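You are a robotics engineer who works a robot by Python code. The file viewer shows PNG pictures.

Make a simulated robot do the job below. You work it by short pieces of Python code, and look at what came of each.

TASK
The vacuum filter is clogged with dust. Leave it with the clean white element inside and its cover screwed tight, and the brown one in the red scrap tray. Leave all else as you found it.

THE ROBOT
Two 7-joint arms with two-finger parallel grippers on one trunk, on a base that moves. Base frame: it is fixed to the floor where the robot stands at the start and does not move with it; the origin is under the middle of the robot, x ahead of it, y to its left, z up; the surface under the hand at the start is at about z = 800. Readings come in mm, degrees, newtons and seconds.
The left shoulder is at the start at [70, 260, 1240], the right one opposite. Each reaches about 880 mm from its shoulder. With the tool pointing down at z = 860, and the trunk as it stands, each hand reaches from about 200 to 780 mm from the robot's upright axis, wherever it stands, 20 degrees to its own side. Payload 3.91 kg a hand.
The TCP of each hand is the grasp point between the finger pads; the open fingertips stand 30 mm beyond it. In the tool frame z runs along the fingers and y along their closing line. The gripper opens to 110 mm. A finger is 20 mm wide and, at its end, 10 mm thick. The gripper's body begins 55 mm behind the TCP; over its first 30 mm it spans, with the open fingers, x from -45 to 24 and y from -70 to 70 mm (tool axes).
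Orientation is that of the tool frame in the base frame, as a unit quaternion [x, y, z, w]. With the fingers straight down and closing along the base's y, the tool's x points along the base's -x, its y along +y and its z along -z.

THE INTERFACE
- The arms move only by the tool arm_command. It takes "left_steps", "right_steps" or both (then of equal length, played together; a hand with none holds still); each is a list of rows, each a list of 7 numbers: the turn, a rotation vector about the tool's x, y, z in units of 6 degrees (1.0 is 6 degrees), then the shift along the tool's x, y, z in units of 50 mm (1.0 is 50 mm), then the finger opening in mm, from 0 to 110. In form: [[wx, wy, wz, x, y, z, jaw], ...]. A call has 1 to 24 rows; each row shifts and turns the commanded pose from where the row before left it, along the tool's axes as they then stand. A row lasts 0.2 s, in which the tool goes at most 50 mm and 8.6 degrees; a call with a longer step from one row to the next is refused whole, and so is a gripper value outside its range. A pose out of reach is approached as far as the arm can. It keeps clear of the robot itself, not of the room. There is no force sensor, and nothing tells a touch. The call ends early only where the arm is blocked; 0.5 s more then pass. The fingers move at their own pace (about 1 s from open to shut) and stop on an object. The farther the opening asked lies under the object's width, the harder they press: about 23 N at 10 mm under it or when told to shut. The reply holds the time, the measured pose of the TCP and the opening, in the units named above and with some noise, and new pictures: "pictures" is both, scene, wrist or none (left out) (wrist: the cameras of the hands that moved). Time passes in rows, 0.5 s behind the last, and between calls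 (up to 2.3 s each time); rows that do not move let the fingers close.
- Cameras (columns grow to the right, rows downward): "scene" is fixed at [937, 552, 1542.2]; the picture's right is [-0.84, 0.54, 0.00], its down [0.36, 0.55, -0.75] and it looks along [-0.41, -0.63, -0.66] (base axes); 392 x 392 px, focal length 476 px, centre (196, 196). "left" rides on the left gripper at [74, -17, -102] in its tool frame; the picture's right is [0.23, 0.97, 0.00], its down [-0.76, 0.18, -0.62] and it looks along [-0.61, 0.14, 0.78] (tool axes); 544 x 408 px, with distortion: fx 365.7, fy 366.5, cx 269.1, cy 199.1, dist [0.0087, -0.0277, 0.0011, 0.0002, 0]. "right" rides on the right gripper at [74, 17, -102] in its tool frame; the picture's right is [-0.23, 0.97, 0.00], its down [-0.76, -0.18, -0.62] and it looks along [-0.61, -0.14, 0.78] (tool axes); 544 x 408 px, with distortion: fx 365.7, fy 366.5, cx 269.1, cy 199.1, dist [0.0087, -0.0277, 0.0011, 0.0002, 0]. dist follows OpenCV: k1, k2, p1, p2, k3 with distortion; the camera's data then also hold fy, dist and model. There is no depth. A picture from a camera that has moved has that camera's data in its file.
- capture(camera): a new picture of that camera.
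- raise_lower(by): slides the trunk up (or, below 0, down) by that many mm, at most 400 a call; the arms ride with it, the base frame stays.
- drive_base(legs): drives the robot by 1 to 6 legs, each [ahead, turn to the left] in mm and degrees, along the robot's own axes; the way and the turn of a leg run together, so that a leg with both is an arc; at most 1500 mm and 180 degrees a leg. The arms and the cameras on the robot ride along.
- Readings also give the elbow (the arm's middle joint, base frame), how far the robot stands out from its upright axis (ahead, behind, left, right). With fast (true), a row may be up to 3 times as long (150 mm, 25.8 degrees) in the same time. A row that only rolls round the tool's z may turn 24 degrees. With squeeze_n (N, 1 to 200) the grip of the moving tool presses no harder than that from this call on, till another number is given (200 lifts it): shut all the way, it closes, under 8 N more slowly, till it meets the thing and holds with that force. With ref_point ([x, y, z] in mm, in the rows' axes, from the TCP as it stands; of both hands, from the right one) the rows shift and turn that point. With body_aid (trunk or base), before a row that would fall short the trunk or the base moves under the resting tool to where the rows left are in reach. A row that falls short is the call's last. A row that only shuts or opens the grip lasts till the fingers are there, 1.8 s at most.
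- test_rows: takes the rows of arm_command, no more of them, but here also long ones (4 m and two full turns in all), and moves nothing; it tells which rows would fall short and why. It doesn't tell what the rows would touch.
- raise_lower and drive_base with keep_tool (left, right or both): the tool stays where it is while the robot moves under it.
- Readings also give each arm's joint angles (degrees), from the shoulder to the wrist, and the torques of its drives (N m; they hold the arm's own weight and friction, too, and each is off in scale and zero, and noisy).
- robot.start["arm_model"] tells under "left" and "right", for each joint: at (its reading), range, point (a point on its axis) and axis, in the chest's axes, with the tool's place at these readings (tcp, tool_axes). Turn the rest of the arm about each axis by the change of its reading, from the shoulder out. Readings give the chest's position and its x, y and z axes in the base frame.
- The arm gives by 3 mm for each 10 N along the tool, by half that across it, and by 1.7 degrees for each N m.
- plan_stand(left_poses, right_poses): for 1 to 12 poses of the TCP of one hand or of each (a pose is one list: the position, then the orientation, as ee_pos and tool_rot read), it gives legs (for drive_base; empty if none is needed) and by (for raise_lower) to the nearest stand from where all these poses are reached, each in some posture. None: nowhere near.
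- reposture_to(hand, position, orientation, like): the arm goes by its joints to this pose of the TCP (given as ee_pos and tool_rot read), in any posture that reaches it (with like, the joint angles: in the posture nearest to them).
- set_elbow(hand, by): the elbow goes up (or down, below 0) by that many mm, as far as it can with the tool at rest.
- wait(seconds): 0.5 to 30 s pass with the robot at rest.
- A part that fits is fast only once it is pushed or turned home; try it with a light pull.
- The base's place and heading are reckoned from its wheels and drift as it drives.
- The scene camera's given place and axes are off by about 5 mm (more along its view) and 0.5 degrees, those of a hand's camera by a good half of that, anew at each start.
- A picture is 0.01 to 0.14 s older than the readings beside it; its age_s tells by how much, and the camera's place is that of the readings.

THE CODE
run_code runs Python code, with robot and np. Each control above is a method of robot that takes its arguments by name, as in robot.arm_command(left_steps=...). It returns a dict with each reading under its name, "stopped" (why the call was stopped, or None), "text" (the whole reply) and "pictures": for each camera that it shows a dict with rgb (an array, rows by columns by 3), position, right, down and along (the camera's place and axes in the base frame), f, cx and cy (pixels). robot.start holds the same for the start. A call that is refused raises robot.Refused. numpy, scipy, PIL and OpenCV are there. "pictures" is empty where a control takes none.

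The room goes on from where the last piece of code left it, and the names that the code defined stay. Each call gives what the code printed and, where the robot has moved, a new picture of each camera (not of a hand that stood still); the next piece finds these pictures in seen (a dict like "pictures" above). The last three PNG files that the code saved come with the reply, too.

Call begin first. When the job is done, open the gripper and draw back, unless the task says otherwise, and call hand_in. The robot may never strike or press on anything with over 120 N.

Request:
begin()

```text
The code runs in /workdir/runs/start0.
t: 0.0
left_ee_pos: [572.6, 326.7, 1096.1]
left_tool_rot: [0.001, 1.0, 0.0, 0.0]
left_grip_width: 110.1
left_joint angles: [115.9, 35.0, -113.3, 86.5, -83.6, 21.4, 138.3]
left_joint torques: [21.38, -2.53, 8.03, -2.08, 0.14, 0.04, -0.18]
left_elbow: [371.4, 453.5, 1372.3]
right_ee_pos: [431.0, -153.3, 1177.9]
right_tool_rot: [0.0, 1.0, 0.0, -0.001]
right_grip_width: 110.0
right_joint angles: [141.8, 19.9, -121.6, 119.9, -55.8, 36.2, -172.5]
right_joint torques: [16.29, 0.94, 5.49, -3.88, -0.63, 0.21, 0.16]
right_elbow: [309.7, -363.3, 1513.0]
trunk travel left (down, up): [-750.0, 190.0]
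robot x, y, heading: [3.6, 3.5, 0.0]
stands out: [626.0, 284.0, 535.0, 437.0]
chest position: [-1.3, -0.0, 1239.9]
chest axes: [[1.0, 0.0, -0.0002], [0.0, 1.0, -0.0001], [0.0002, 0.0001, 1.0]]
at 0 s; pictures: scene, right, left
```

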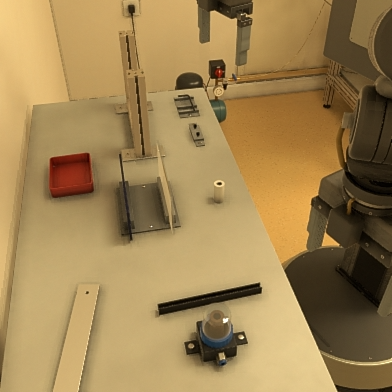

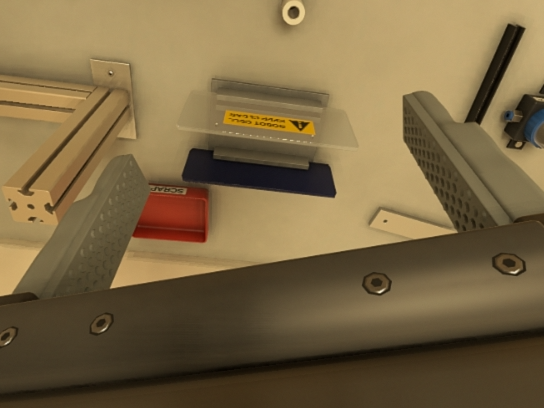

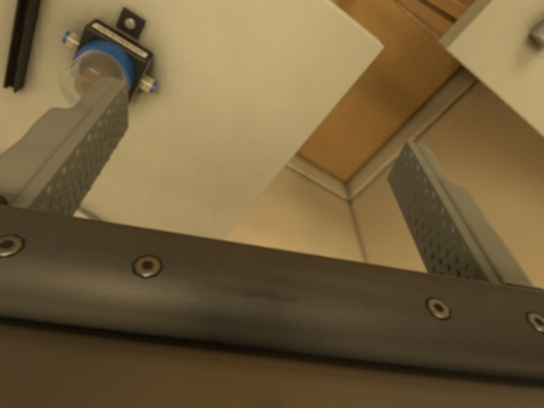

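```python
import numpy as np, cv2
from PIL import Image
s=robot.start
print(s.keys())
for k,v in s['pictures'].items():
    print(k,{a:(b if a!='rgb' else b.shape) for a,b in v.items()})
    Image.fromarray(v['rgb']).resize((v['rgb'].shape[1]*3,v['rgb'].shape[0]*3),Image.LANCZOS).save(f'{k}_big.png')
print(s['arm_model'])
print(s['text'])
```

```text
dict_keys(['stopped', 'text', 't', 'left_ee_pos', 'left_tool_rot', 'left_grip_width', 'left_joint angles', 'left_joint torques', 'left_elbow', 'right_ee_pos', 'right_tool_rot', 'right_grip_width', 'right_joint angles', 'right_joint torques', 'right_elbow', 'trunk travel left (down, up)', 'robot x, y, heading', 'stands out', 'chest position', 'chest axes', 'pictures', 'arm_model'])
scene {'position': array([ 937. ,  552. , 1542.2]), 'right': array([-0.8392,  0.5438,  0.    ]), 'down': array([ 0.3574,  0.5516, -0.7537]), 'along': array([-0.4099, -0.6325, -0.6572]), 'f': 476.5, 'cx': 196.0, 'cy': 196.0, 'age_s': 0.099, 'rgb': (392, 392, 3)}
right {'position': array([ 357. , -136.5, 1279.7]), 'right': array([0.2285, 0.9736, 0.0011]), 'down': array([ 0.7606, -0.1792,  0.6239]), 'along': array([ 0.6076, -0.1416, -0.7815]), 'f': 365.7, 'cx': 269.1, 'cy': 199.1, 'fy': 366.5, 'dist': array([ 0.0087, -0.0277,  0.0011,  0.0002,  0.    ]), 'model': 'radial', 'age_s': 0.038, 'rgb': (408, 544, 3)}
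left {'position': array([ 499.9,  308.9, 1200.2]), 'right': array([-2.275e-01,  9.738e-01, -4.000e-04]), 'down': array([0.761 , 0.1779, 0.6239]), 'along': array([ 0.6076,  0.1416, -0.7816]), 'f': 365.7, 'cx': 269.1, 'cy': 199.1, 'fy': 366.5, 'dist': array([ 0.0087, -0.0277,  0.0011,  0.0002,  0.    ]), 'model': 'radial', 'age_s': 0.035, 'rgb': (408, 544, 3)}
{'left': {'at': [115.95, 35.01, -113.3, 86.46, -83.65, 21.43, 138.32], 'range': [[-66.0, 170.0], [-23.0, 147.0], [-147.0, 147.0], [2.0, 144.0], [-84.0, 84.0], [-115.0, 115.0], [-172.0, 172.0]], 'point': [[69.8, 187.7, 0.1], [69.8, 260.1, 0.1], [153.4, 325.2, 40.8], [368.5, 453.8, 131.9], [550.4, 306.9, 119.4], [571.6, 325.8, 47.2], [571.6, 325.8, -7.8]], 'axis': [[0.0, -1.0, -0.0001], [-0.4377, -0.0001, 0.8991], [-0.7365, -0.5736, -0.3585], [0.198, 0.324, -0.9251], [-0.6952, -0.6189, -0.3656], [-0.6649, 0.7469, -0.0002], [-0.0004, 0.0, 1.0]], 'slides': [False, False, False, False, False, False, False], 'tcp': [571.7, 325.8, -142.8], 'tool_axes': [[-1.0, 0.0001, -0.0004], [0.0001, 1.0, 0.0], [0.0004, 0.0, -1.0]]}, 'right': {'at': [141.77, 19.87, -121.64, 119.95, -55.81, 36.23, -172.46], 'range': [[-66.0, 170.0], [-23.0, 147.0], [-147.0, 147.0], [2.0, 144.0], [-84.0, 84.0], [-115.0, 115.0], [-172.0, 172.0]], 'point': [[69.8, -187.9, 0.1], [69.8, -260.2, 0.1], [135.8, -298.8, 83.9], [308.3, -364.0, 276.6], [384.5, -160.4, 189.9], [430.0, -154.4, 127.4], [430.0, -154.4, 72.4]], 'axis': [[0.0, -1.0, -0.0001], [0.7857, 0.0, -0.6186], [0.5818, -0.34, 0.7389], [-0.5586, 0.4932, 0.6668], [0.7992, 0.1052, 0.5918], [-0.1305, 0.9914, 0.0001], [0.0008, 0.0002, -1.0]], 'slides': [False, False, False, False, False, False, False], 'tcp': [430.2, -154.4, -62.6], 'tool_axes': [[-1.0, 0.0008, -0.0008], [0.0008, 1.0, 0.0002], [0.0008, 0.0002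, -1.0]]}}
t: 0.0
left_ee_pos: [572.6, 326.7, 1096.1]
left_tool_rot: [0.001, 1.0, 0.0, 0.0]
left_grip_width: 110.1
left_joint angles: [115.9, 35.0, -113.3, 86.5, -83.6, 21.4, 138.3]
left_joint torques: [21.38, -2.53, 8.03, -2.08, 0.14, 0.04, -0.18]
left_elbow: [371.4, 453.5, 1372.3]
right_ee_pos: [431.0, -153.3, 1177.9]
right_tool_rot: [0.0, 1.0, 0.0, -0.001]
right_grip_width: 110.0
right_joint angles: [141.8, 19.9, -121.6, 119.9, -55.8, 36.2, -172.5]
right_joint torques: [16.29, 0.94, 5.49, -3.88, -0.63, 0.21, 0.16]
right_elbow: [309.7, -363.3, 1513.0]
trunk travel left (down, up): [-750.0, 190.0]
robot x, y, heading: [3.6, 3.5, 0.0]
stands out: [626.0, 284.0, 535.0, 437.0]
chest position: [-1.3, -0.0, 1239.9]
chest axes: [[1.0, 0.0, -0.0002], [0.0, 1.0, -0.0001], [0.0002, 0.0001, 1.0]]
at 0 s; pictures: scene_big.png, right_big.png, left_big.png
```

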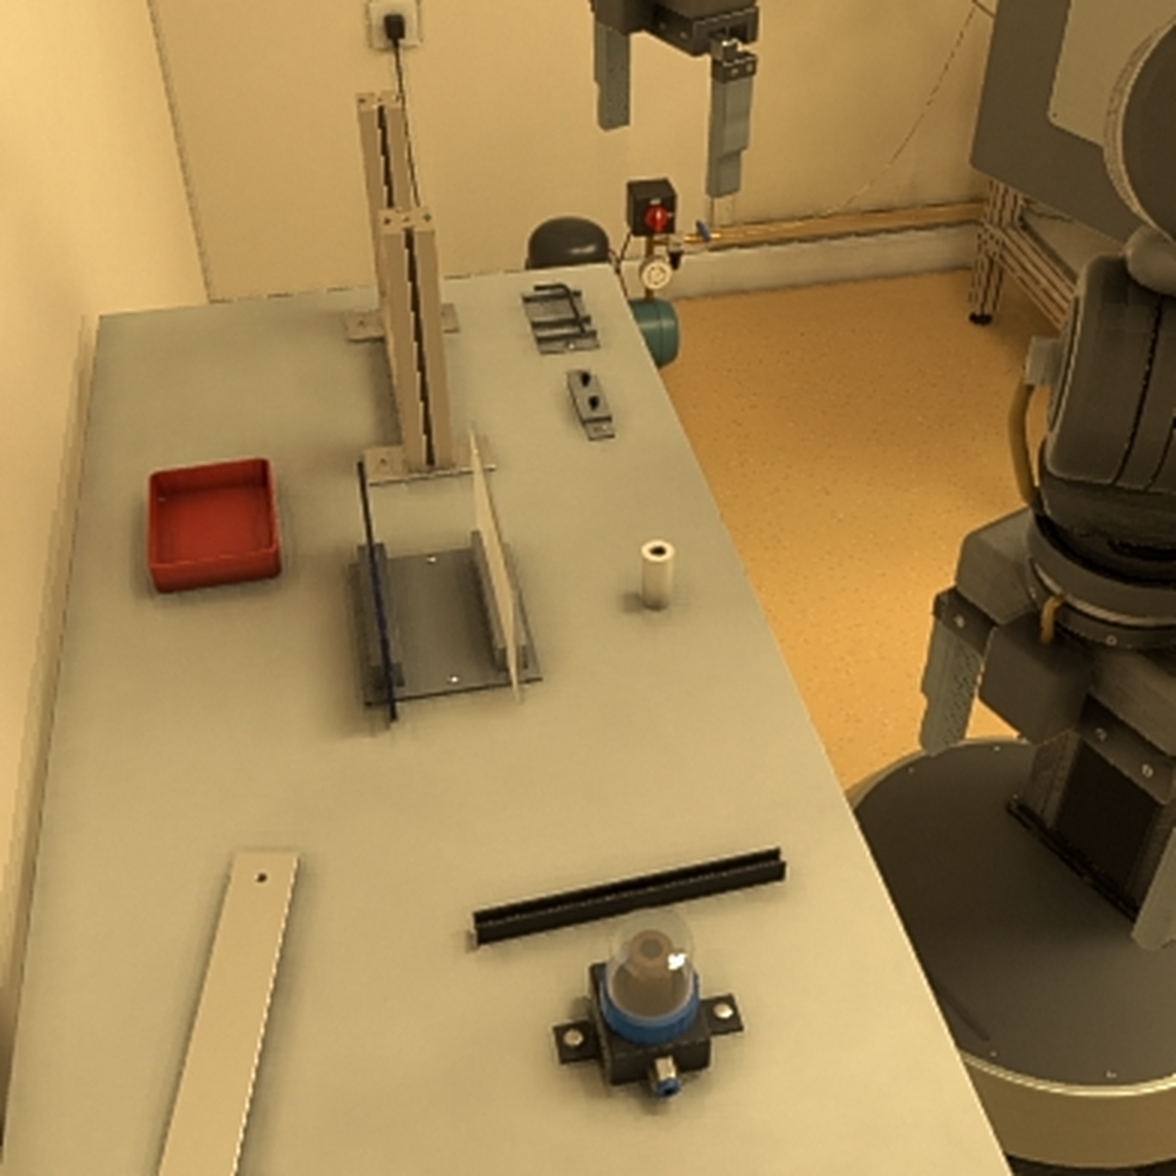

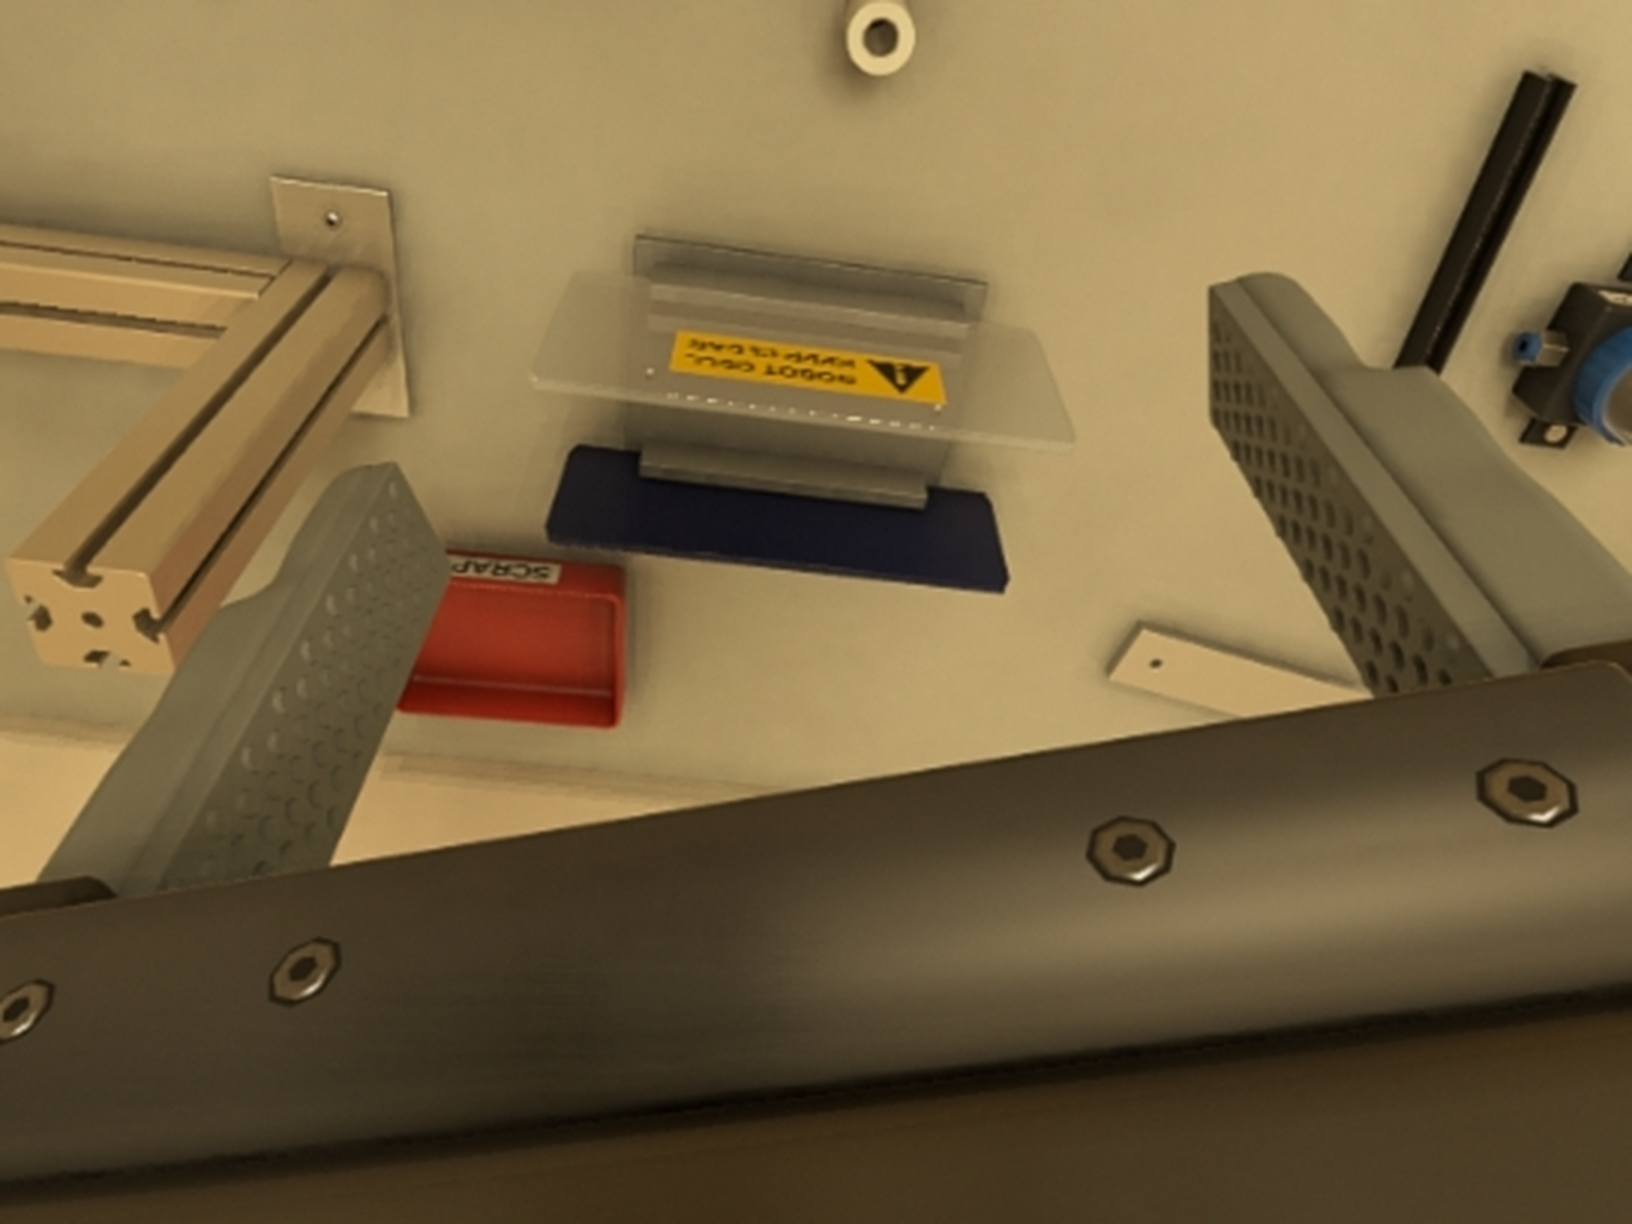

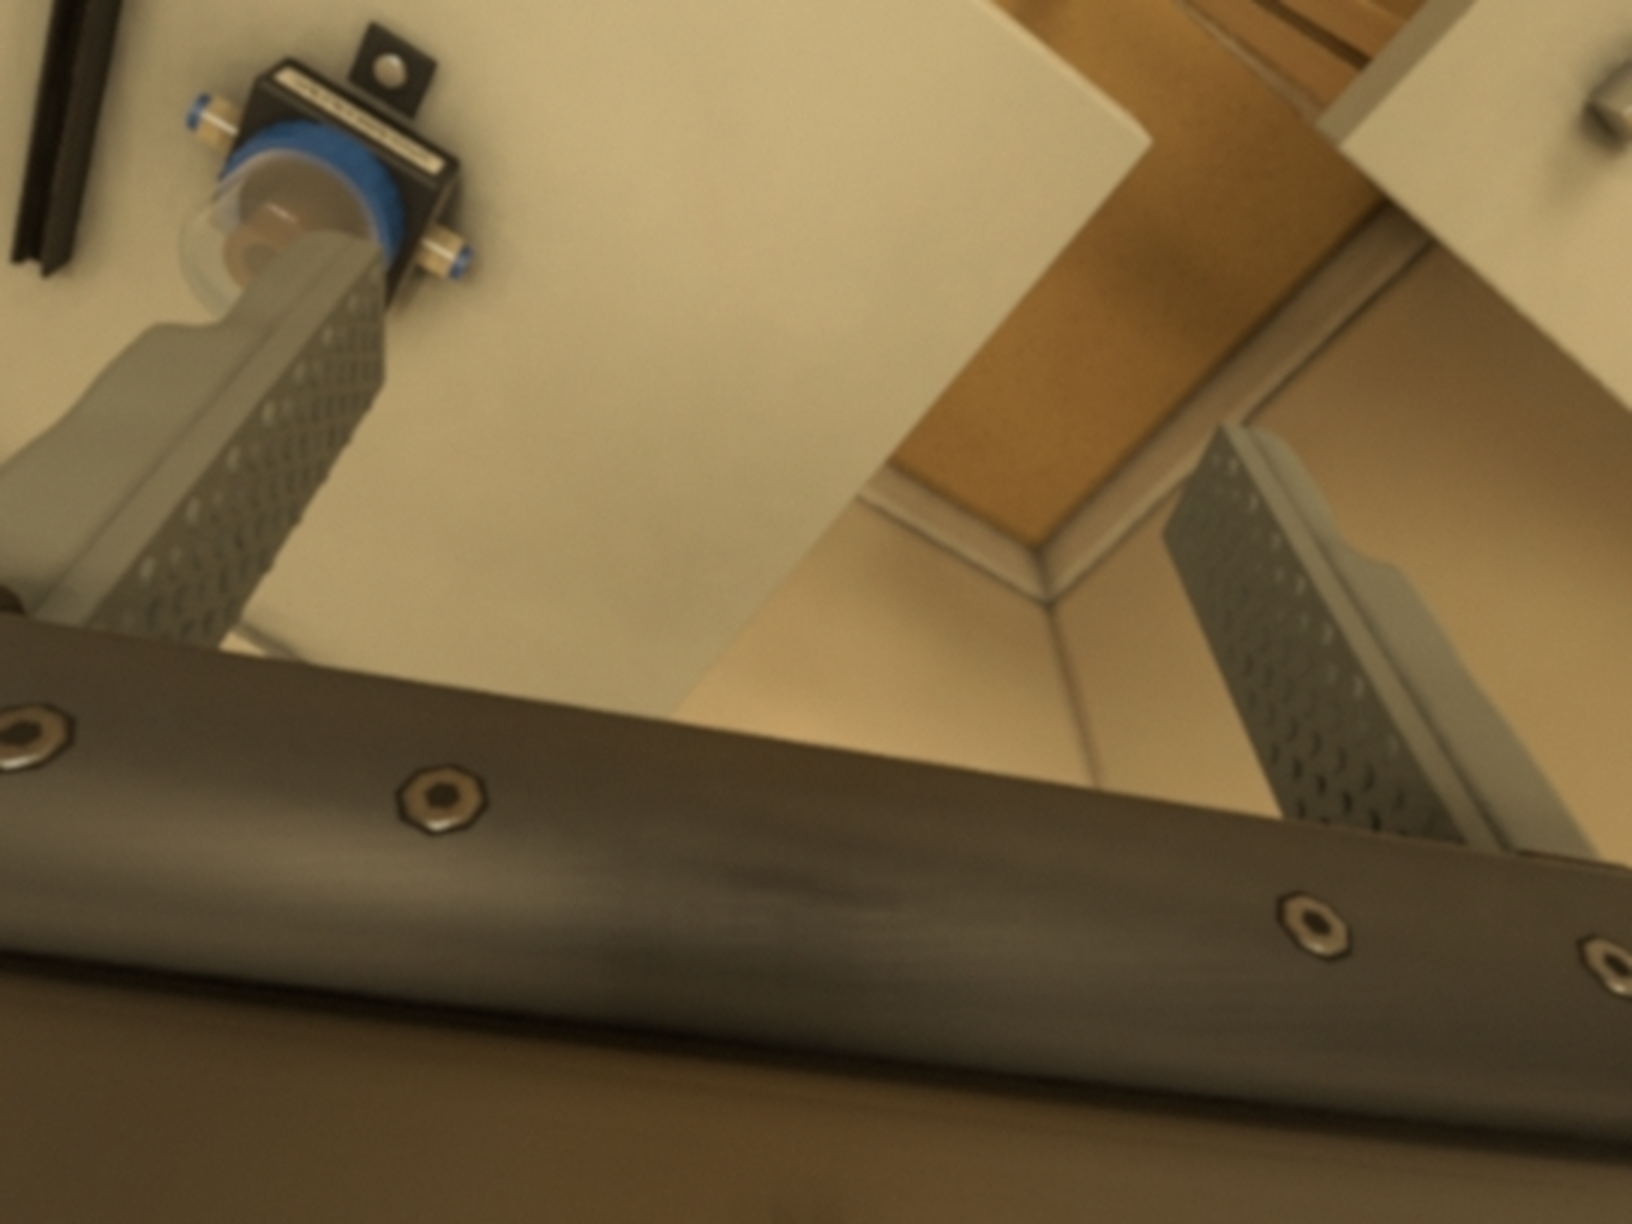

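```python
from scipy.spatial.transform import Rotation as Rot
def ray(c,u,v):
    if 'dist' in c and c.get('dist') is not None:
        K=np.array([[c['f'],0,c['cx']],[0,c.get('fy',c['f']),c['cy']],[0,0,1]])
        x,y=cv2.undistortPoints(np.array([[[u,v]]],float),K,np.array(c['dist'],float))[0,0]
    else:
        x,y=(u-c['cx'])/c['f'],(v-c['cy'])/c['f']
    d=np.array(c['along'])+x*np.array(c['right'])+y*np.array(c['down'])
    return np.array(c['position'],float),d/np.linalg.norm(d)
def onz(c,u,v,z):
    o,d=ray(c,u,v); return o+d*(z-o[2])/d[2]
def proj(c,P):
    P=np.atleast_2d(np.array(P,float))-np.array(c['position'])
    X=np.stack([P@c['right'],P@c['down'],P@c['along']],1)
    K=np.array([[c['f'],0,c['cx']],[0,c.get('fy',c['f']),c['cy']],[0,0,1]])
    d=np.array(c['dist'],float) if c.get('dist') is not None else np.zeros(5)
    return cv2.projectPoints(X,np.zeros(3),np.zeros(3),K,d)[0][:,0]
def tri(obs):
    A=np.zeros((3,3));b=np.zeros(3);R=[]
    for c,u,v in obs:
        o,d=ray(c,u,v);M=np.eye(3)-np.outer(d,d);A+=M;b+=M@o;R.append((o,M))
    p=np.linalg.solve(A,b)
    return p,[round(float(np.linalg.norm(M@(p-o))),2) for o,M in R]
S0=s['pictures']
sc,rc,lc=S0['scene'],S0['right'],S0['left']
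print('white top',tri([(sc,657/3,550/3),(rc,880/3,37/3)]))
print('white bot',onz(sc,655/3,600/3,800))
print('bolt1',tri([(sc,724/3,1011/3),(lc,390/3,70/3)]))
print('bolt2',tri([(sc,573/3,1037/3),(rc,1555/3,435/3)]))
print('strip hole',tri([(sc,261/3,877/3),(rc,1157/3,663/3)]))
print('brown top',tri([(sc,651/3,948/3),(lc,258/3,262/3)]))
print('tray corner',tri([(sc,155/3,568/3),(rc,620/3,725/3)]))
print('post top',tri([(sc,408/3,218/3),(rc,92/3,618/3)]))
for n,p in dict(t1=(150,470),t2=(268,460),t3=(278,553),t4=(153,568)).items(): print(n,onz(sc,p[0]/3,p[1]/3,835))
for p in [(612,265),(100,316),(1005,1170),(845,790),(10,1170)]: print('table',onz(sc,p[0]/3,p[1]/3,800))
for p in [(475,935),(782,870)]: print('rail',onz(sc,p[0]/3,p[1]/3,800))
print(onz(lc,1150/3,140/3,800))
```

```text
white top (array([ 443.07137609, -126.23654598,  852.02867147]), [6.9, 6.9])
white bot [ 437.8583992  -121.80510595  800.        ]
bolt1 (array([617.34147936, 199.27577597, 808.6178041 ]), [4.42, 4.42])
bolt2 (array([703.8955493 , 164.97044646, 807.12020045]), [6.38, 6.38])
strip hole (array([808.08718269, -34.63806151, 812.35114689]), [4.7, 4.7])
brown top (array([658.64194977, 181.66985875, 881.97020752]), [3.77, 3.77])
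tray corner (array([ 762.70933726, -336.95785452,  834.9841048 ]), [5.95, 5.95])
post top (array([ 502.46504646, -376.7527025 , 1037.55690892]), [3.76, 3.76])
t1 [ 720.35298889 -451.95644113  835.        ]
t2 [ 632.34367536 -411.72820033  835.        ]
t3 [ 674.97466798 -293.80316178  835.        ]
t4 [ 762.53360835 -329.13262167  835.        ]
table [ 167.59673561 -588.21551116  800.        ]
table [ 660.48146117 -781.47261375  800.        ]
table [544.9870628 360.0773605 800.       ]
table [441.09743403 108.07364058 800.        ]
table [994.68636985  68.67306691 800.        ]
rail [710.13507385  73.55469816 800.        ]
rail [519.53570964 137.66664326 800.        ]
[584.29084649 451.76051005 800.        ]
at 0 s; pictures: none, as the robot has not moved
```

```python
last={'r':robot.start}
def st(): return last['r']
def pose(h,r=None):
    r=r or st(); return np.array(r[h+'_ee_pos'],float),Rot.from_quat(r[h+'_tool_rot'])
DOWN=Rot.from_quat([0,1,0,0])
def ori(yaw=0,pitch=0,roll=0):
    # yaw about base z (ccw from above); pitch>0 swings the fingers forward (away from the hand camera)
    return Rot.from_euler('z',yaw,degrees=True)*Rot.from_euler('y',-pitch,degrees=True)*Rot.from_euler('x',roll,degrees=True)*DOWN
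def yaw_of(R):
    x=-R.apply([1,0,0]); return np.degrees(np.arctan2(x[1],x[0]))
CMD={h:pose(h) for h in('left','right')}
JAW={'left':110.,'right':110.}
def mkrows(p0,R0,p1,R1,jaw,step=30,astep=7,n=None):
    rv=(R0.inv()*R1).as_rotvec()
    if n is None: n=max(1,int(np.ceil(np.linalg.norm(p1-p0)/step)),int(np.ceil(np.degrees(np.linalg.norm(rv))/astep)))
    rows=[];R=R0
    for i in range(n):
        d=R.inv().apply((p1-p0)/n)
        rows.append([*(np.degrees(rv/n)/6),*(d/50),float(jaw)])
        R=R*Rot.from_rotvec(rv/n)
    return [[float(a) for a in r] for r in rows]
def show(h,r=None):
    r=r or st();p,R=pose(h,r)
    z=R.apply([0,0,1])
    print(f"{h} t={r['t']} p={p} yaw={yaw_of(R):.1f} z={np.round(z,3)} w={r[h+'_grip_width']} stop={r['stopped']}\n   q={r[h+'_joint angles']} tq={r[h+'_joint torques']}")
def send(h,rows,pictures='none',**kw):
    r=None
    for i in range(0,len(rows),24):
        r=robot.arm_command(**{h+'_steps':rows[i:i+24]},pictures=pictures if i+24>=len(rows) else 'none',**kw)
        last['r']=r
        if r['stopped']:
            print('STOPPED',r['stopped']);print(r['text']);break
    return r
def goto(h,p=None,R=None,jaw=None,step=30,astep=7,pictures='none',sync=False,quiet=False,**kw):
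    p0,R0=pose(h) if sync else CMD[h]
    p1=p0 if p is None else np.array(p,float);R1=R0 if R is None else R
    if jaw is not None: JAW[h]=jaw
    r=send(h,mkrows(p0,R0,p1,R1,JAW[h],step,astep),pictures,**kw)
    CMD[h]=(p1,R1) if not r['stopped'] else pose(h)
    if not quiet: show(h)
    return r
def test(h,p,R):
    p0,R0=CMD[h]
    return robot.test_rows(**{h+'_steps':mkrows(p0,R0,np.array(p,float),R,JAW[h],n=12)})['text']
PICS={}
def cap(cam,name=None):
    r=robot.capture(camera=cam); c=r['pictures'][cam]
    if name: PICS[name]=c
    return c
def crop(c,u0,v0,u1,v1,k,fn,marks=None,grid=0,gamma=1):
    im=c['rgb'][v0:v1,u0:u1]
    if gamma!=1: im=(255*(im/255.)**gamma).astype(np.uint8)
    im=np.ascontiguousarray(cv2.resize(im,None,fx=k,fy=k,interpolation=cv2.INTER_CUBIC))
    if grid:
        for u in range((u0//grid+1)*grid,u1,grid):
            x=int((u-u0+.5)*k);cv2.line(im,(x,0),(x,8),(255,255,255),1);cv2.putText(im,str(u),(x-12,20),0,.4,(0,255,255),1)
        for v in range((v0//grid+1)*grid,v1,grid):
            y=int((v-v0+.5)*k);cv2.line(im,(0,y),(8,y),(255,255,255),1);cv2.putText(im,str(v),(10,y+4),0,.4,(0,255,255),1)
    if marks is not None:
        for u,v in marks: cv2.circle(im,(int(round((u-u0+.5)*k)),int(round((v-v0+.5)*k))),1,(0,255,0),-1)
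    if fn: Image.fromarray(im).save(fn)
    return im
print(test('left',[590,182,990],ori(0)))
r=goto('left',[590,182,990],ori(0))
c=cap('left','L1');crop(c,0,0,544,408,2,'a.png')
```

```text
every row is in reach
left t=2.1 p=[587.6 184.1 989.6] yaw=-0.1 z=[ 0.  0. -1.] w=110.1 stop=None
   q=[106.0, 17.5, -118.4, 84.1, -68.2, 17.5, 156.1] tq=[23.97, 1.07, 7.99, -1.76, 0.28, -0.03, -0.18]
at 2 s; pictures: scene, left, a.png
```

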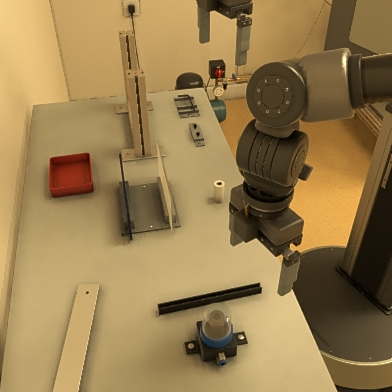

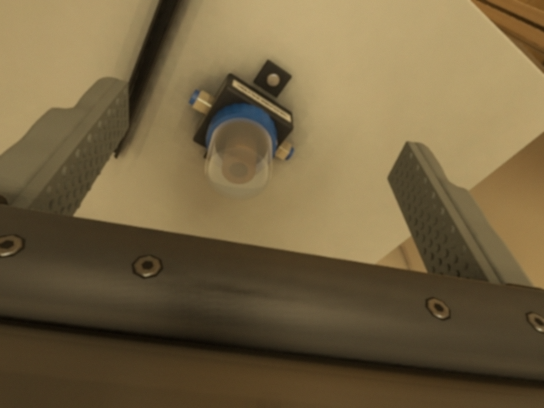

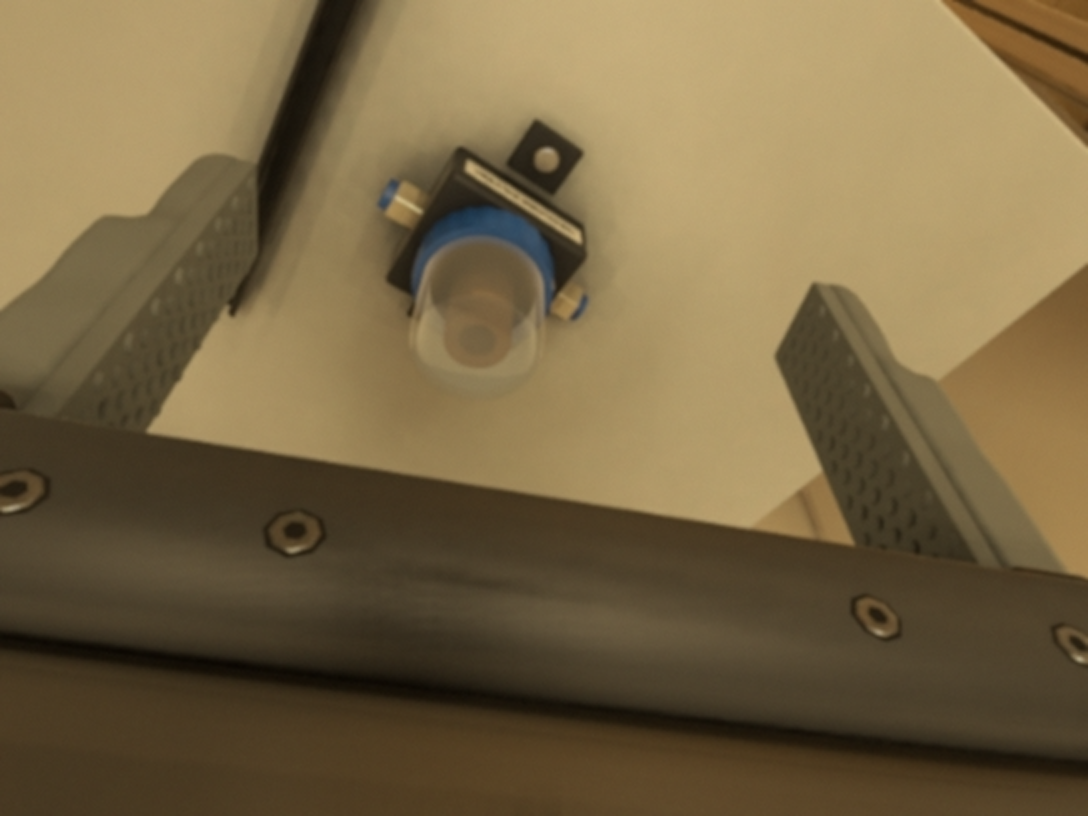

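```python
r=robot.capture(camera='left');print(r['text']);print(r.keys())
for i in range(5):
    r=robot.wait(seconds=0.5);print(r['left_ee_pos'],r['left_tool_rot'],r['right_ee_pos'],r['robot x, y, heading'],r['chest position'])
print(PICS['L1']['position'])
for i in range(4): print(cap('left')['position'])
```

```text
taken
dict_keys(['stopped', 'text', 'taken', 'pictures'])
[588.6, 183.7, 989.1] [0.001, 1.0, 0.0, 0.0] [431.2, -153.7, 1177.0] [3.6, 3.5, 0.0] [1.1, 0.5, 1237.2]
[588.7, 183.6, 989.1] [0.001, 1.0, 0.0, 0.0] [430.6, -154.5, 1176.9] [3.6, 3.5, 0.0] [1.2, 0.4, 1237.2]
[588.7, 183.6, 989.1] [0.001, 1.0, 0.0, 0.0] [430.6, -154.5, 1176.9] [3.6, 3.5, 0.0] [1.3, 0.4, 1237.2]
[588.7, 183.6, 989.1] [0.001, 1.0, 0.0, 0.0] [430.6, -154.4, 1176.9] [3.6, 3.5, 0.0] [1.3, 0.4, 1237.2]
[588.7, 183.6, 989.1] [0.001, 1.0, 0.0, 0.0] [430.6, -154.4, 1176.9] [3.6, 3.5, 0.0] [1.2, 0.4, 1237.2]
[ 516.   167.6 1093.2]
[ 514.6  167.  1092.9]
[ 514.6  167.  1092.9]
[ 514.6  167.  1092.9]
[ 514.6  167.  1092.9]
at 5 s; pictures: scene
```

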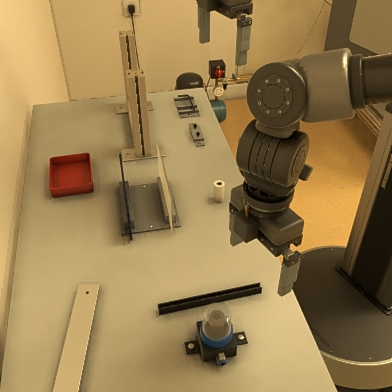

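```python
def rollrows(deg,jaw,per=20,dz=0):
    # deg>0: counter-clockwise from above (tool down); dz>0 rises
    n=max(1,int(np.ceil(abs(deg)/per)))
    return [[0,0,-deg/n/6,0,0,-dz/n/50,float(jaw)] for _ in range(n)]
def roll(h,deg,per=20,dz=0,quiet=False,**kw):
    r=send(h,rollrows(deg,JAW[h],per,dz),**kw)
    p,R=CMD[h]
    CMD[h]=(p+R.apply([0,0,-dz]),R*Rot.from_euler('z',-deg,degrees=True)) if not r['stopped'] else pose(h)
    if not quiet: show(h)
    return r
def settle(t=0.5):
    last['r']=robot.wait(seconds=t); return last['r']
def snap(h,name,t=0.6):
    settle(t);c=cap(h,name);c['tcp']=pose(h);c['w']=st()[h+'_grip_width'];return c
settle();snap('left','L1')
goto('left',[660,182,965],ori(0),sync=True)
ims=[]
for i,y in enumerate([0,-60,-120,-180,-240,-300]):
    if i: roll('left',-60)
    c=snap('left',f'A{i}');print(c['position'],c['tcp'][0])
    ims.append(crop(c,120,0,420,220,2,None,grid=20))
Image.fromarray(np.vstack([np.hstack(ims[0:2]),np.hstack(ims[2:4]),np.hstack(ims[4:6])])).save('a.png')
```

```text
left t=6.8 p=[661.1 181.1 966.1] yaw=-0.0 z=[-0.004  0.    -1.   ] w=110.1 stop=None
   q=[100.6, 7.0, -124.9, 55.6, -67.2, 27.4, 140.9] tq=[26.63, 1.71, 6.07, -2.87, 0.25, 0.02, -0.15]
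[ 588.3  164.  1070.5] [661.  181.3 966.6]
left t=8.7 p=[660.7 179.5 967.7] yaw=-59.8 z=[-0.001 -0.002 -1.   ] w=110.1 stop=None
   q=[102.6, 6.4, -129.5, 57.8, -62.8, 30.3, 84.7] tq=[25.64, 0.91, 5.28, -3.59, 0.25, 0.12, -0.19]
[ 609.8  236.1 1070.3] [660.8 179.5 967.7]
left t=10.4 p=[661.3 181.2 965.6] yaw=-119.8 z=[-0.003 -0.002 -1.   ] w=110.1 stop=None
   q=[101.5, 6.7, -128.2, 57.2, -63.8, 29.2, 23.6] tq=[25.71, 0.76, 5.48, -3.09, 0.16, 0.02, -0.12]
[ 682.1  255.6 1068.8] [661.3 181.1 965.6]
left t=12.0 p=[660.5 181.1 967.7] yaw=-179.9 z=[-0.004  0.002 -1.   ] w=110.1 stop=None
   q=[102.3, 6.3, -129.8, 57.9, -62.5, 30.2, -35.2] tq=[26.12, 1.13, 5.46, -2.97, 0.16, 0.07, -0.13]
[ 735.1  198.1 1069.6] [660.7 181.  967.5]
left t=13.8 p=[661.  181.3 966. ] yaw=120.2 z=[ 0.  0. -1.] w=110.1 stop=None
   q=[101.9, 6.7, -128.2, 57.6, -63.9, 29.1, -96.2] tq=[25.78, 0.66, 5.49, -3.45, 0.27, 0.12, -0.2]
[ 713.7  126.2 1069.9] [661.  181.  965.9]
left t=15.5 p=[659.9 180.7 964.6] yaw=60.3 z=[ 0.  0. -1.] w=110.1 stop=None
   q=[103.7, 5.9, -133.3, 59.6, -58.7, 32.0, -152.4] tq=[25.96, 0.91, 5.55, -3.54, 0.1, 0.11, -0.14]
[ 640.4  108.6 1068.9] [660.1 180.6 964.5]
at 16 s; pictures: scene, left, a.png
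```

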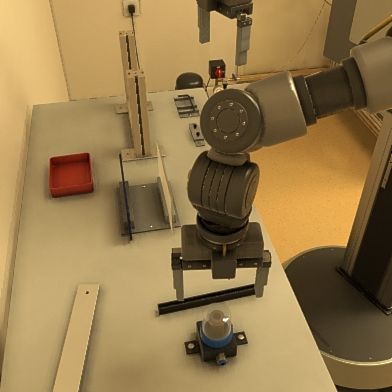

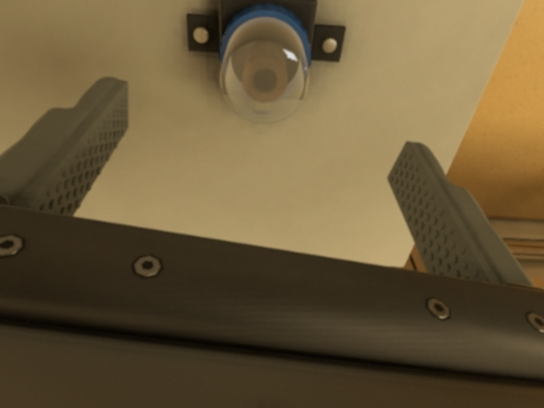

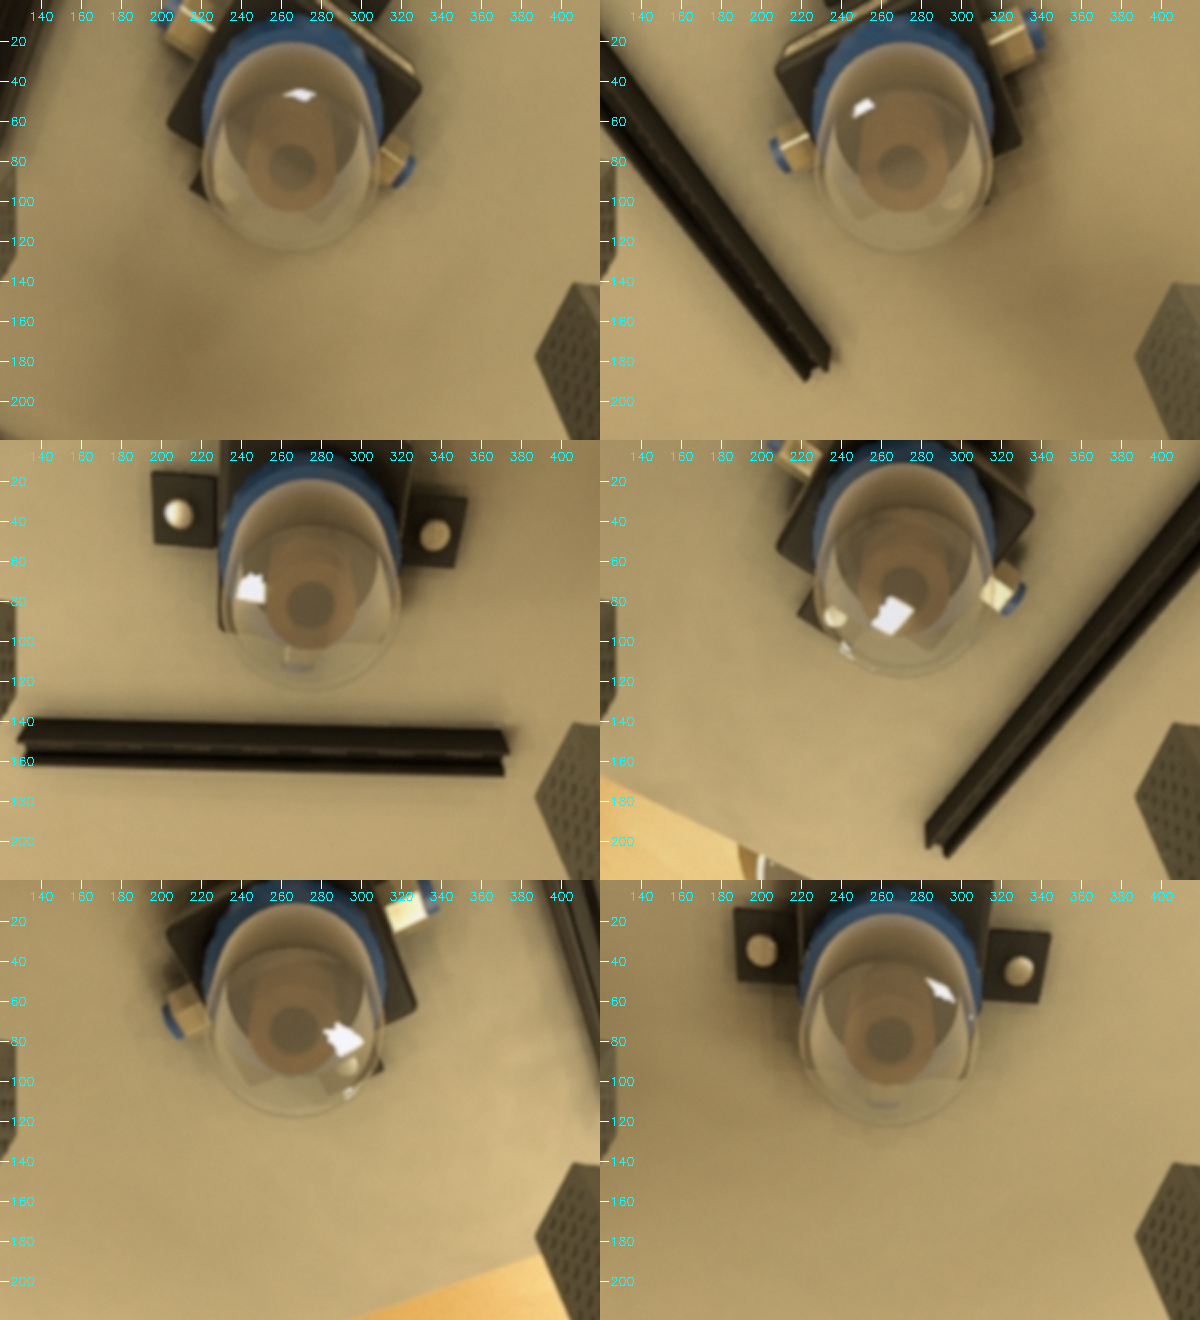

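```python
ob=[(PICS[f'A{i}'],u,v) for i,(u,v) in enumerate([(266,83),(271,82.5),(275,82),(271.5,74.5),(266.5,74.5),(264,79.5)])]
print('elem top',tri(ob))
print('with L1',tri(ob+[(PICS['L1'],238,170.5)]))
b1=tri([(PICS['A2'],337,47),(PICS['A5'],200.5,35),(PICS['L1'],273,79.5)]);print(b1)
b1=tri([(PICS['A2'],209,37),(PICS['A5'],329,45),(PICS['L1'],273,79.5)]);print(b1)
b2=tri([(PICS['A2'],337,47),(PICS['A5'],200.5,35)]);print(b2,(b1[0]+b2[0])/2)
crop(PICS['L1'],170,40,310,210,6,'a.png',grid=10)
```

```text
elem top (array([664.24608206, 180.37214821, 867.16640864]), [0.52, 0.47, 0.96, 0.25, 0.43, 0.79])
with L1 (array([664.59217935, 180.18933867, 868.95844156]), [0.52, 1.45, 1.56, 0.3, 0.69, 0.45, 2.68])
(array([690.19270106, 175.28460385, 749.81912922]), [30.01, 27.87, 54.97])
(array([621.51961822, 196.49171619, 794.11343969]), [1.99, 0.71, 1.43])
(array([707.78215669, 164.01225478, 789.65932472]), [0.94, 0.94]) [664.65088745 180.25198549 791.88638221]
at 16 s; pictures: a.png
```

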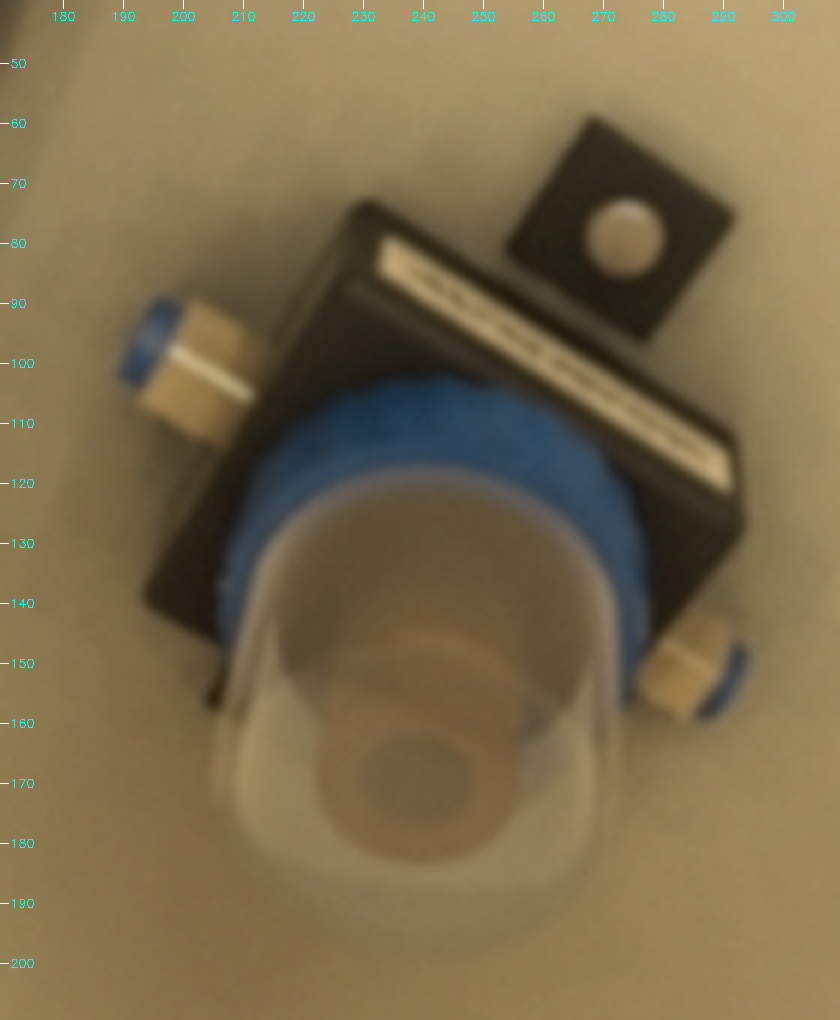

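```python
print(st()['text'])
for p,R in [([540,70,920],ori(40,45)),([664,180,860],ori(36,45)),([664,180,860],ori(36,35)),([664,180,930],ori(36,45)),([700,-370,850],ori(0,0))]:
    print(p,test('right',p,R))
print(test('left',[664,180,850],CMD['left'][1]))
```

```text
t: 16.1
left_ee_pos: [660.1, 180.6, 964.5]
left_tool_rot: [-0.502, 0.865, -0.001, -0.001]
left_grip_width: 110.1
left_joint angles: [103.7, 5.9, -133.3, 59.5, -58.7, 32.1, -152.4]
left_joint torques: [25.32, 1.07, 5.43, -3.64, 0.13, 0.04, -0.14]
left_elbow: [441.3, 275.2, 1311.5]
right_ee_pos: [430.6, -154.5, 1176.9]
right_tool_rot: [0.0, 1.0, 0.0, -0.001]
right_grip_width: 110.0
right_joint angles: [141.9, 19.8, -121.6, 119.8, -55.9, 36.4, -172.5]
right_joint torques: [16.27, 0.93, 5.45, -3.82, -0.66, 0.2, 0.16]
right_elbow: [307.5, -365.5, 1516.3]
trunk travel left (down, up): [-750.0, 190.0]
robot x, y, heading: [3.6, 3.5, 0.0]
stands out: [727.0, 284.0, 359.0, 437.0]
chest position: [0.8, 0.3, 1239.8]
chest axes: [[1.0, 0.0, -0.0002], [0.0, 1.0, 0.0001], [0.0002, -0.0001, 1.0]]
[540, 70, 920] right hand would fall short: row 6, 7, 8, 9, 10, 11, 12 (row 6: joint 3, 7 at its end (1 is at the shoulder); short by 20.0 mm and 4.0 degrees; another posture of the arm reaches the last pose; with body_aid the robot looks for a place from which the rows are in reach)
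[664, 180, 860] right hand would fall short: row 6, 7, 8, 9, 10, 11, 12 (row 6: joint 3, 7 at its end (1 is at the shoulder); short by 22.0 mm and 3.0 degrees; another posture of the arm reaches the last pose; with body_aid the robot looks for a place from which the rows are in reach)
[664, 180, 860] right hand would fall short: row 6, 7, 8, 9, 10, 11, 12 (row 6: joint 3, 7 at its end (1 is at the shoulder); short by 43.0 mm and 4.0 degrees; another posture of the arm reaches the last pose; with body_aid the robot looks for a place from which the rows are in reach)
[664, 180, 930] right hand would fall short: row 7, 8, 9, 10, 11, 12 (row 7: joint 3, 7 at its end (1 is at the shoulder); short by 38.0 mm and 5.0 degrees; another posture of the arm reaches the last pose; with body_aid the robot looks for a place from which the rows are in reach)
[700, -370, 850] right hand would fall short: row 2, 3, 4, 5, 6, 7, 8, 9, 10, 11, 12 (row 2: joint 3, 7 at its end (1 is at the shoulder); short by 37.0 mm and 0.0 degrees; another posture of the arm reaches the last pose; with body_aid the robot looks for a place from which the rows are in reach)
every row is in reach
at 16 s; pictures: scene
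```

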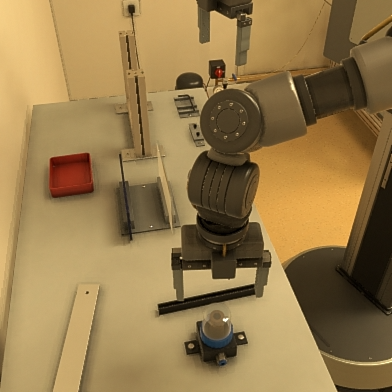

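```python
from scipy.optimize import least_squares
AM=robot.start['arm_model']
def fk(h,q,full=False,chest=None):
    m=AM[h];Rr=np.eye(3);t=np.zeros(3);pts=[]
    for i in range(7):
        a=np.array(m['axis'][i]);p=np.array(m['point'][i])
        pts.append(Rr@p+t)
        Ri=Rot.from_rotvec(a/np.linalg.norm(a)*np.radians(q[i]-m['at'][i])).as_matrix()
        t=t+Rr@(p-Ri@p);Rr=Rr@Ri
    c=np.array(st()['chest position']) if chest is None else np.array(chest)
    P=Rr@np.array(m['tcp'])+t+c;R=Rot.from_matrix(Rr@np.array(m['tool_axes']).T)
    return (P,R,[x+c for x in pts]) if full else (P,R)
for h in('left','right'):
    P,R=fk(h,st()[h+'_joint angles']);print(P,R.as_quat(),pose(h)[0])
def ik(h,p,R,q0,w=0.02,chest=None):
    rg=np.array(AM[h]['range']);mid=rg.mean(1);half=(rg[:,1]-rg[:,0])/2
    def f(q):
        P,Q=fk(h,q,chest=chest);return np.r_[P-p,np.degrees((Q.inv()*R).as_rotvec())*4,w*30*((q-mid)/half)**3]
    o=least_squares(f,np.clip(q0,rg[:,0]+1,rg[:,1]-1),bounds=(rg[:,0],rg[:,1]),max_nfev=60)
    return o.x,np.linalg.norm(o.fun[:6])
def iks(h,p,R,n=14):
    rg=np.array(AM[h]['range']);rs=np.random.RandomState(0);out=[]
    for i in range(n):
        q,e=ik(h,np.array(p,float),R,rs.uniform(rg[:,0],rg[:,1]))
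        if e<1 and not any(np.abs(q-o).max()<20 for o in out):
            out.append(q);print('  ',np.round(q),'elbow',np.round(fk(h,q,True)[2][3]),'margin',np.round(np.minimum(q-rg[:,0],rg[:,1]-q).min()))
    return out
for p,R in [([540,70,920],ori(40,45)),([664,180,860],ori(36,45)),([700,-370,850],ori(0,0)),([700,-370,850],ori(-20,45)),([664,180,860],ori(216,-45)),([700,-370,850],ori(180,0))]:
    print(p,yaw_of(R));iks('right',p,R)
```

```text
[661.51529572 180.50333459 967.8596184 ] [-5.01175229e-01  8.65345602e-01 -3.03183466e-04  5.36017609e-04] [660.1 180.6 964.5]
[ 431.31158951 -153.8252761  1178.5089927 ] [ 7.53604723e-04  9.99999267e-01 -2.64603801e-04  9.09755445e-04] [ 430.6 -154.5 1176.9]
[540, 70, 920] 40.00000000000001
   [ 50.   8. -59. 100. -61. -59.  94.] elbow [ 369. -284. 1007.] margin 23.0
   [ 29.  -6. -29.  99. -63. -73.  60.] elbow [ 278. -205.  927.] margin 17.0
   [ 16. -17. -23. 103. -16. -81.  -0.] elbow [ 195. -135.  904.] margin 6.0
[664, 180, 860] 36.0
   [ 59. -14. -72.  46. -27. -36.  69.] elbow [ 386. -143. 1064.] margin 9.0
   [ 47. -17. -47.  48. -16. -47.  35.] elbow [ 346. -125. 1016.] margin 6.0
[700, -370, 850] -0.0
   [ 59.  12.   7.  30. -34. -89.  20.] elbow [ 402. -342. 1074.] margin 26.0
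   [ 57.   6.   3.  34.  27. -92. -33.] elbow [ 404. -300. 1063.] margin 23.0
[700, -370, 850] -20.000000000000004
   [ 31.  24. -22.  80. -11. -65.  51.] elbow [ 276. -405.  955.] margin 47.0
   [ 57.  40. -71.  78. -35. -52. 112.] elbow [ 335. -480. 1080.] margin 49.0
   [ 28.  17. -14.  80.   2. -65.  31.] elbow [ 269. -365.  934.] margin 40.0
   [ 37.  32. -36.  79. -24. -62.  75.] elbow [ 292. -444.  993.] margin 53.0
   [ 28.   8.  -4.  80.  17. -64.   6.] elbow [ 272. -311.  922.] margin 31.0
   [  83.  -23.  122.   80.   16.  -27. -119.] elbow [ 425. -137. 1180.] margin 0.0
[664, 180, 860] -144.00000000000003
   [  63.  -13.  -81.   45.  -28.  -32. -101.] elbow [ 395. -142. 1081.] margin 10.0
   [  72.  -15. -102.   45.  -29.  -23.  -77.] elbow [ 408. -132. 1123.] margin 8.0
[700, -370, 850] 180.0
   [ 63.   4.   6.  23.  41. -85. 133.] elbow [ 420. -290. 1094.] margin 21.0
   [  63.   14.    1.   21.  -43.  -83. -150.] elbow [ 412. -352. 1103.] margin 19.0
at 16 s; pictures: none, as the robot has not moved
```

```python
print('clear far',tri([(sc,473/3,425/3),(rc,530/3,380/3)]))
print('clear near',tri([(sc,515/3,610/3),(rc,1072/3,440/3)]))
print('blue far',tri([(sc,362/3,463/3),(rc,548/3,535/3)]))
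print('blue near',tri([(sc,388/3,650/3),(rc,1005/3,585/3)]))
print('post2 top',onz(sc,380/3,100/3,1037))
print('post1 base',onz(sc,428/3,462/3,805),'post2 base',onz(sc,402/3,320/3,805))
print('misc',onz(sc,590/3,405/3,805),onz(sc,560/3,320/3,805))
c=cap('scene','S1');crop(c,30,130,250,260,6,'a.png',grid=10)
```

```text
clear far (array([ 514.73252447, -274.31231443,  910.49021369]), [6.78, 6.78])
clear near (array([592.97276646, -80.42010354, 900.00579823]), [6.56, 6.56])
blue far (array([ 596.73236028, -304.49563052,  888.00296767]), [5.83, 5.83])
blue near (array([ 674.29489912, -113.370384  ,  880.26719442]), [7.55, 7.55])
post2 top [ 419.29698892 -584.88638062 1037.        ]
post1 base [ 503.39917369 -373.90123924  805.        ] post2 base [ 411.55252951 -600.70310269  805.        ]
misc [ 336.38497917 -371.42092336  805.        ] [ 279.00851665 -514.81483506  805.        ]
at 16 s; pictures: a.png
```

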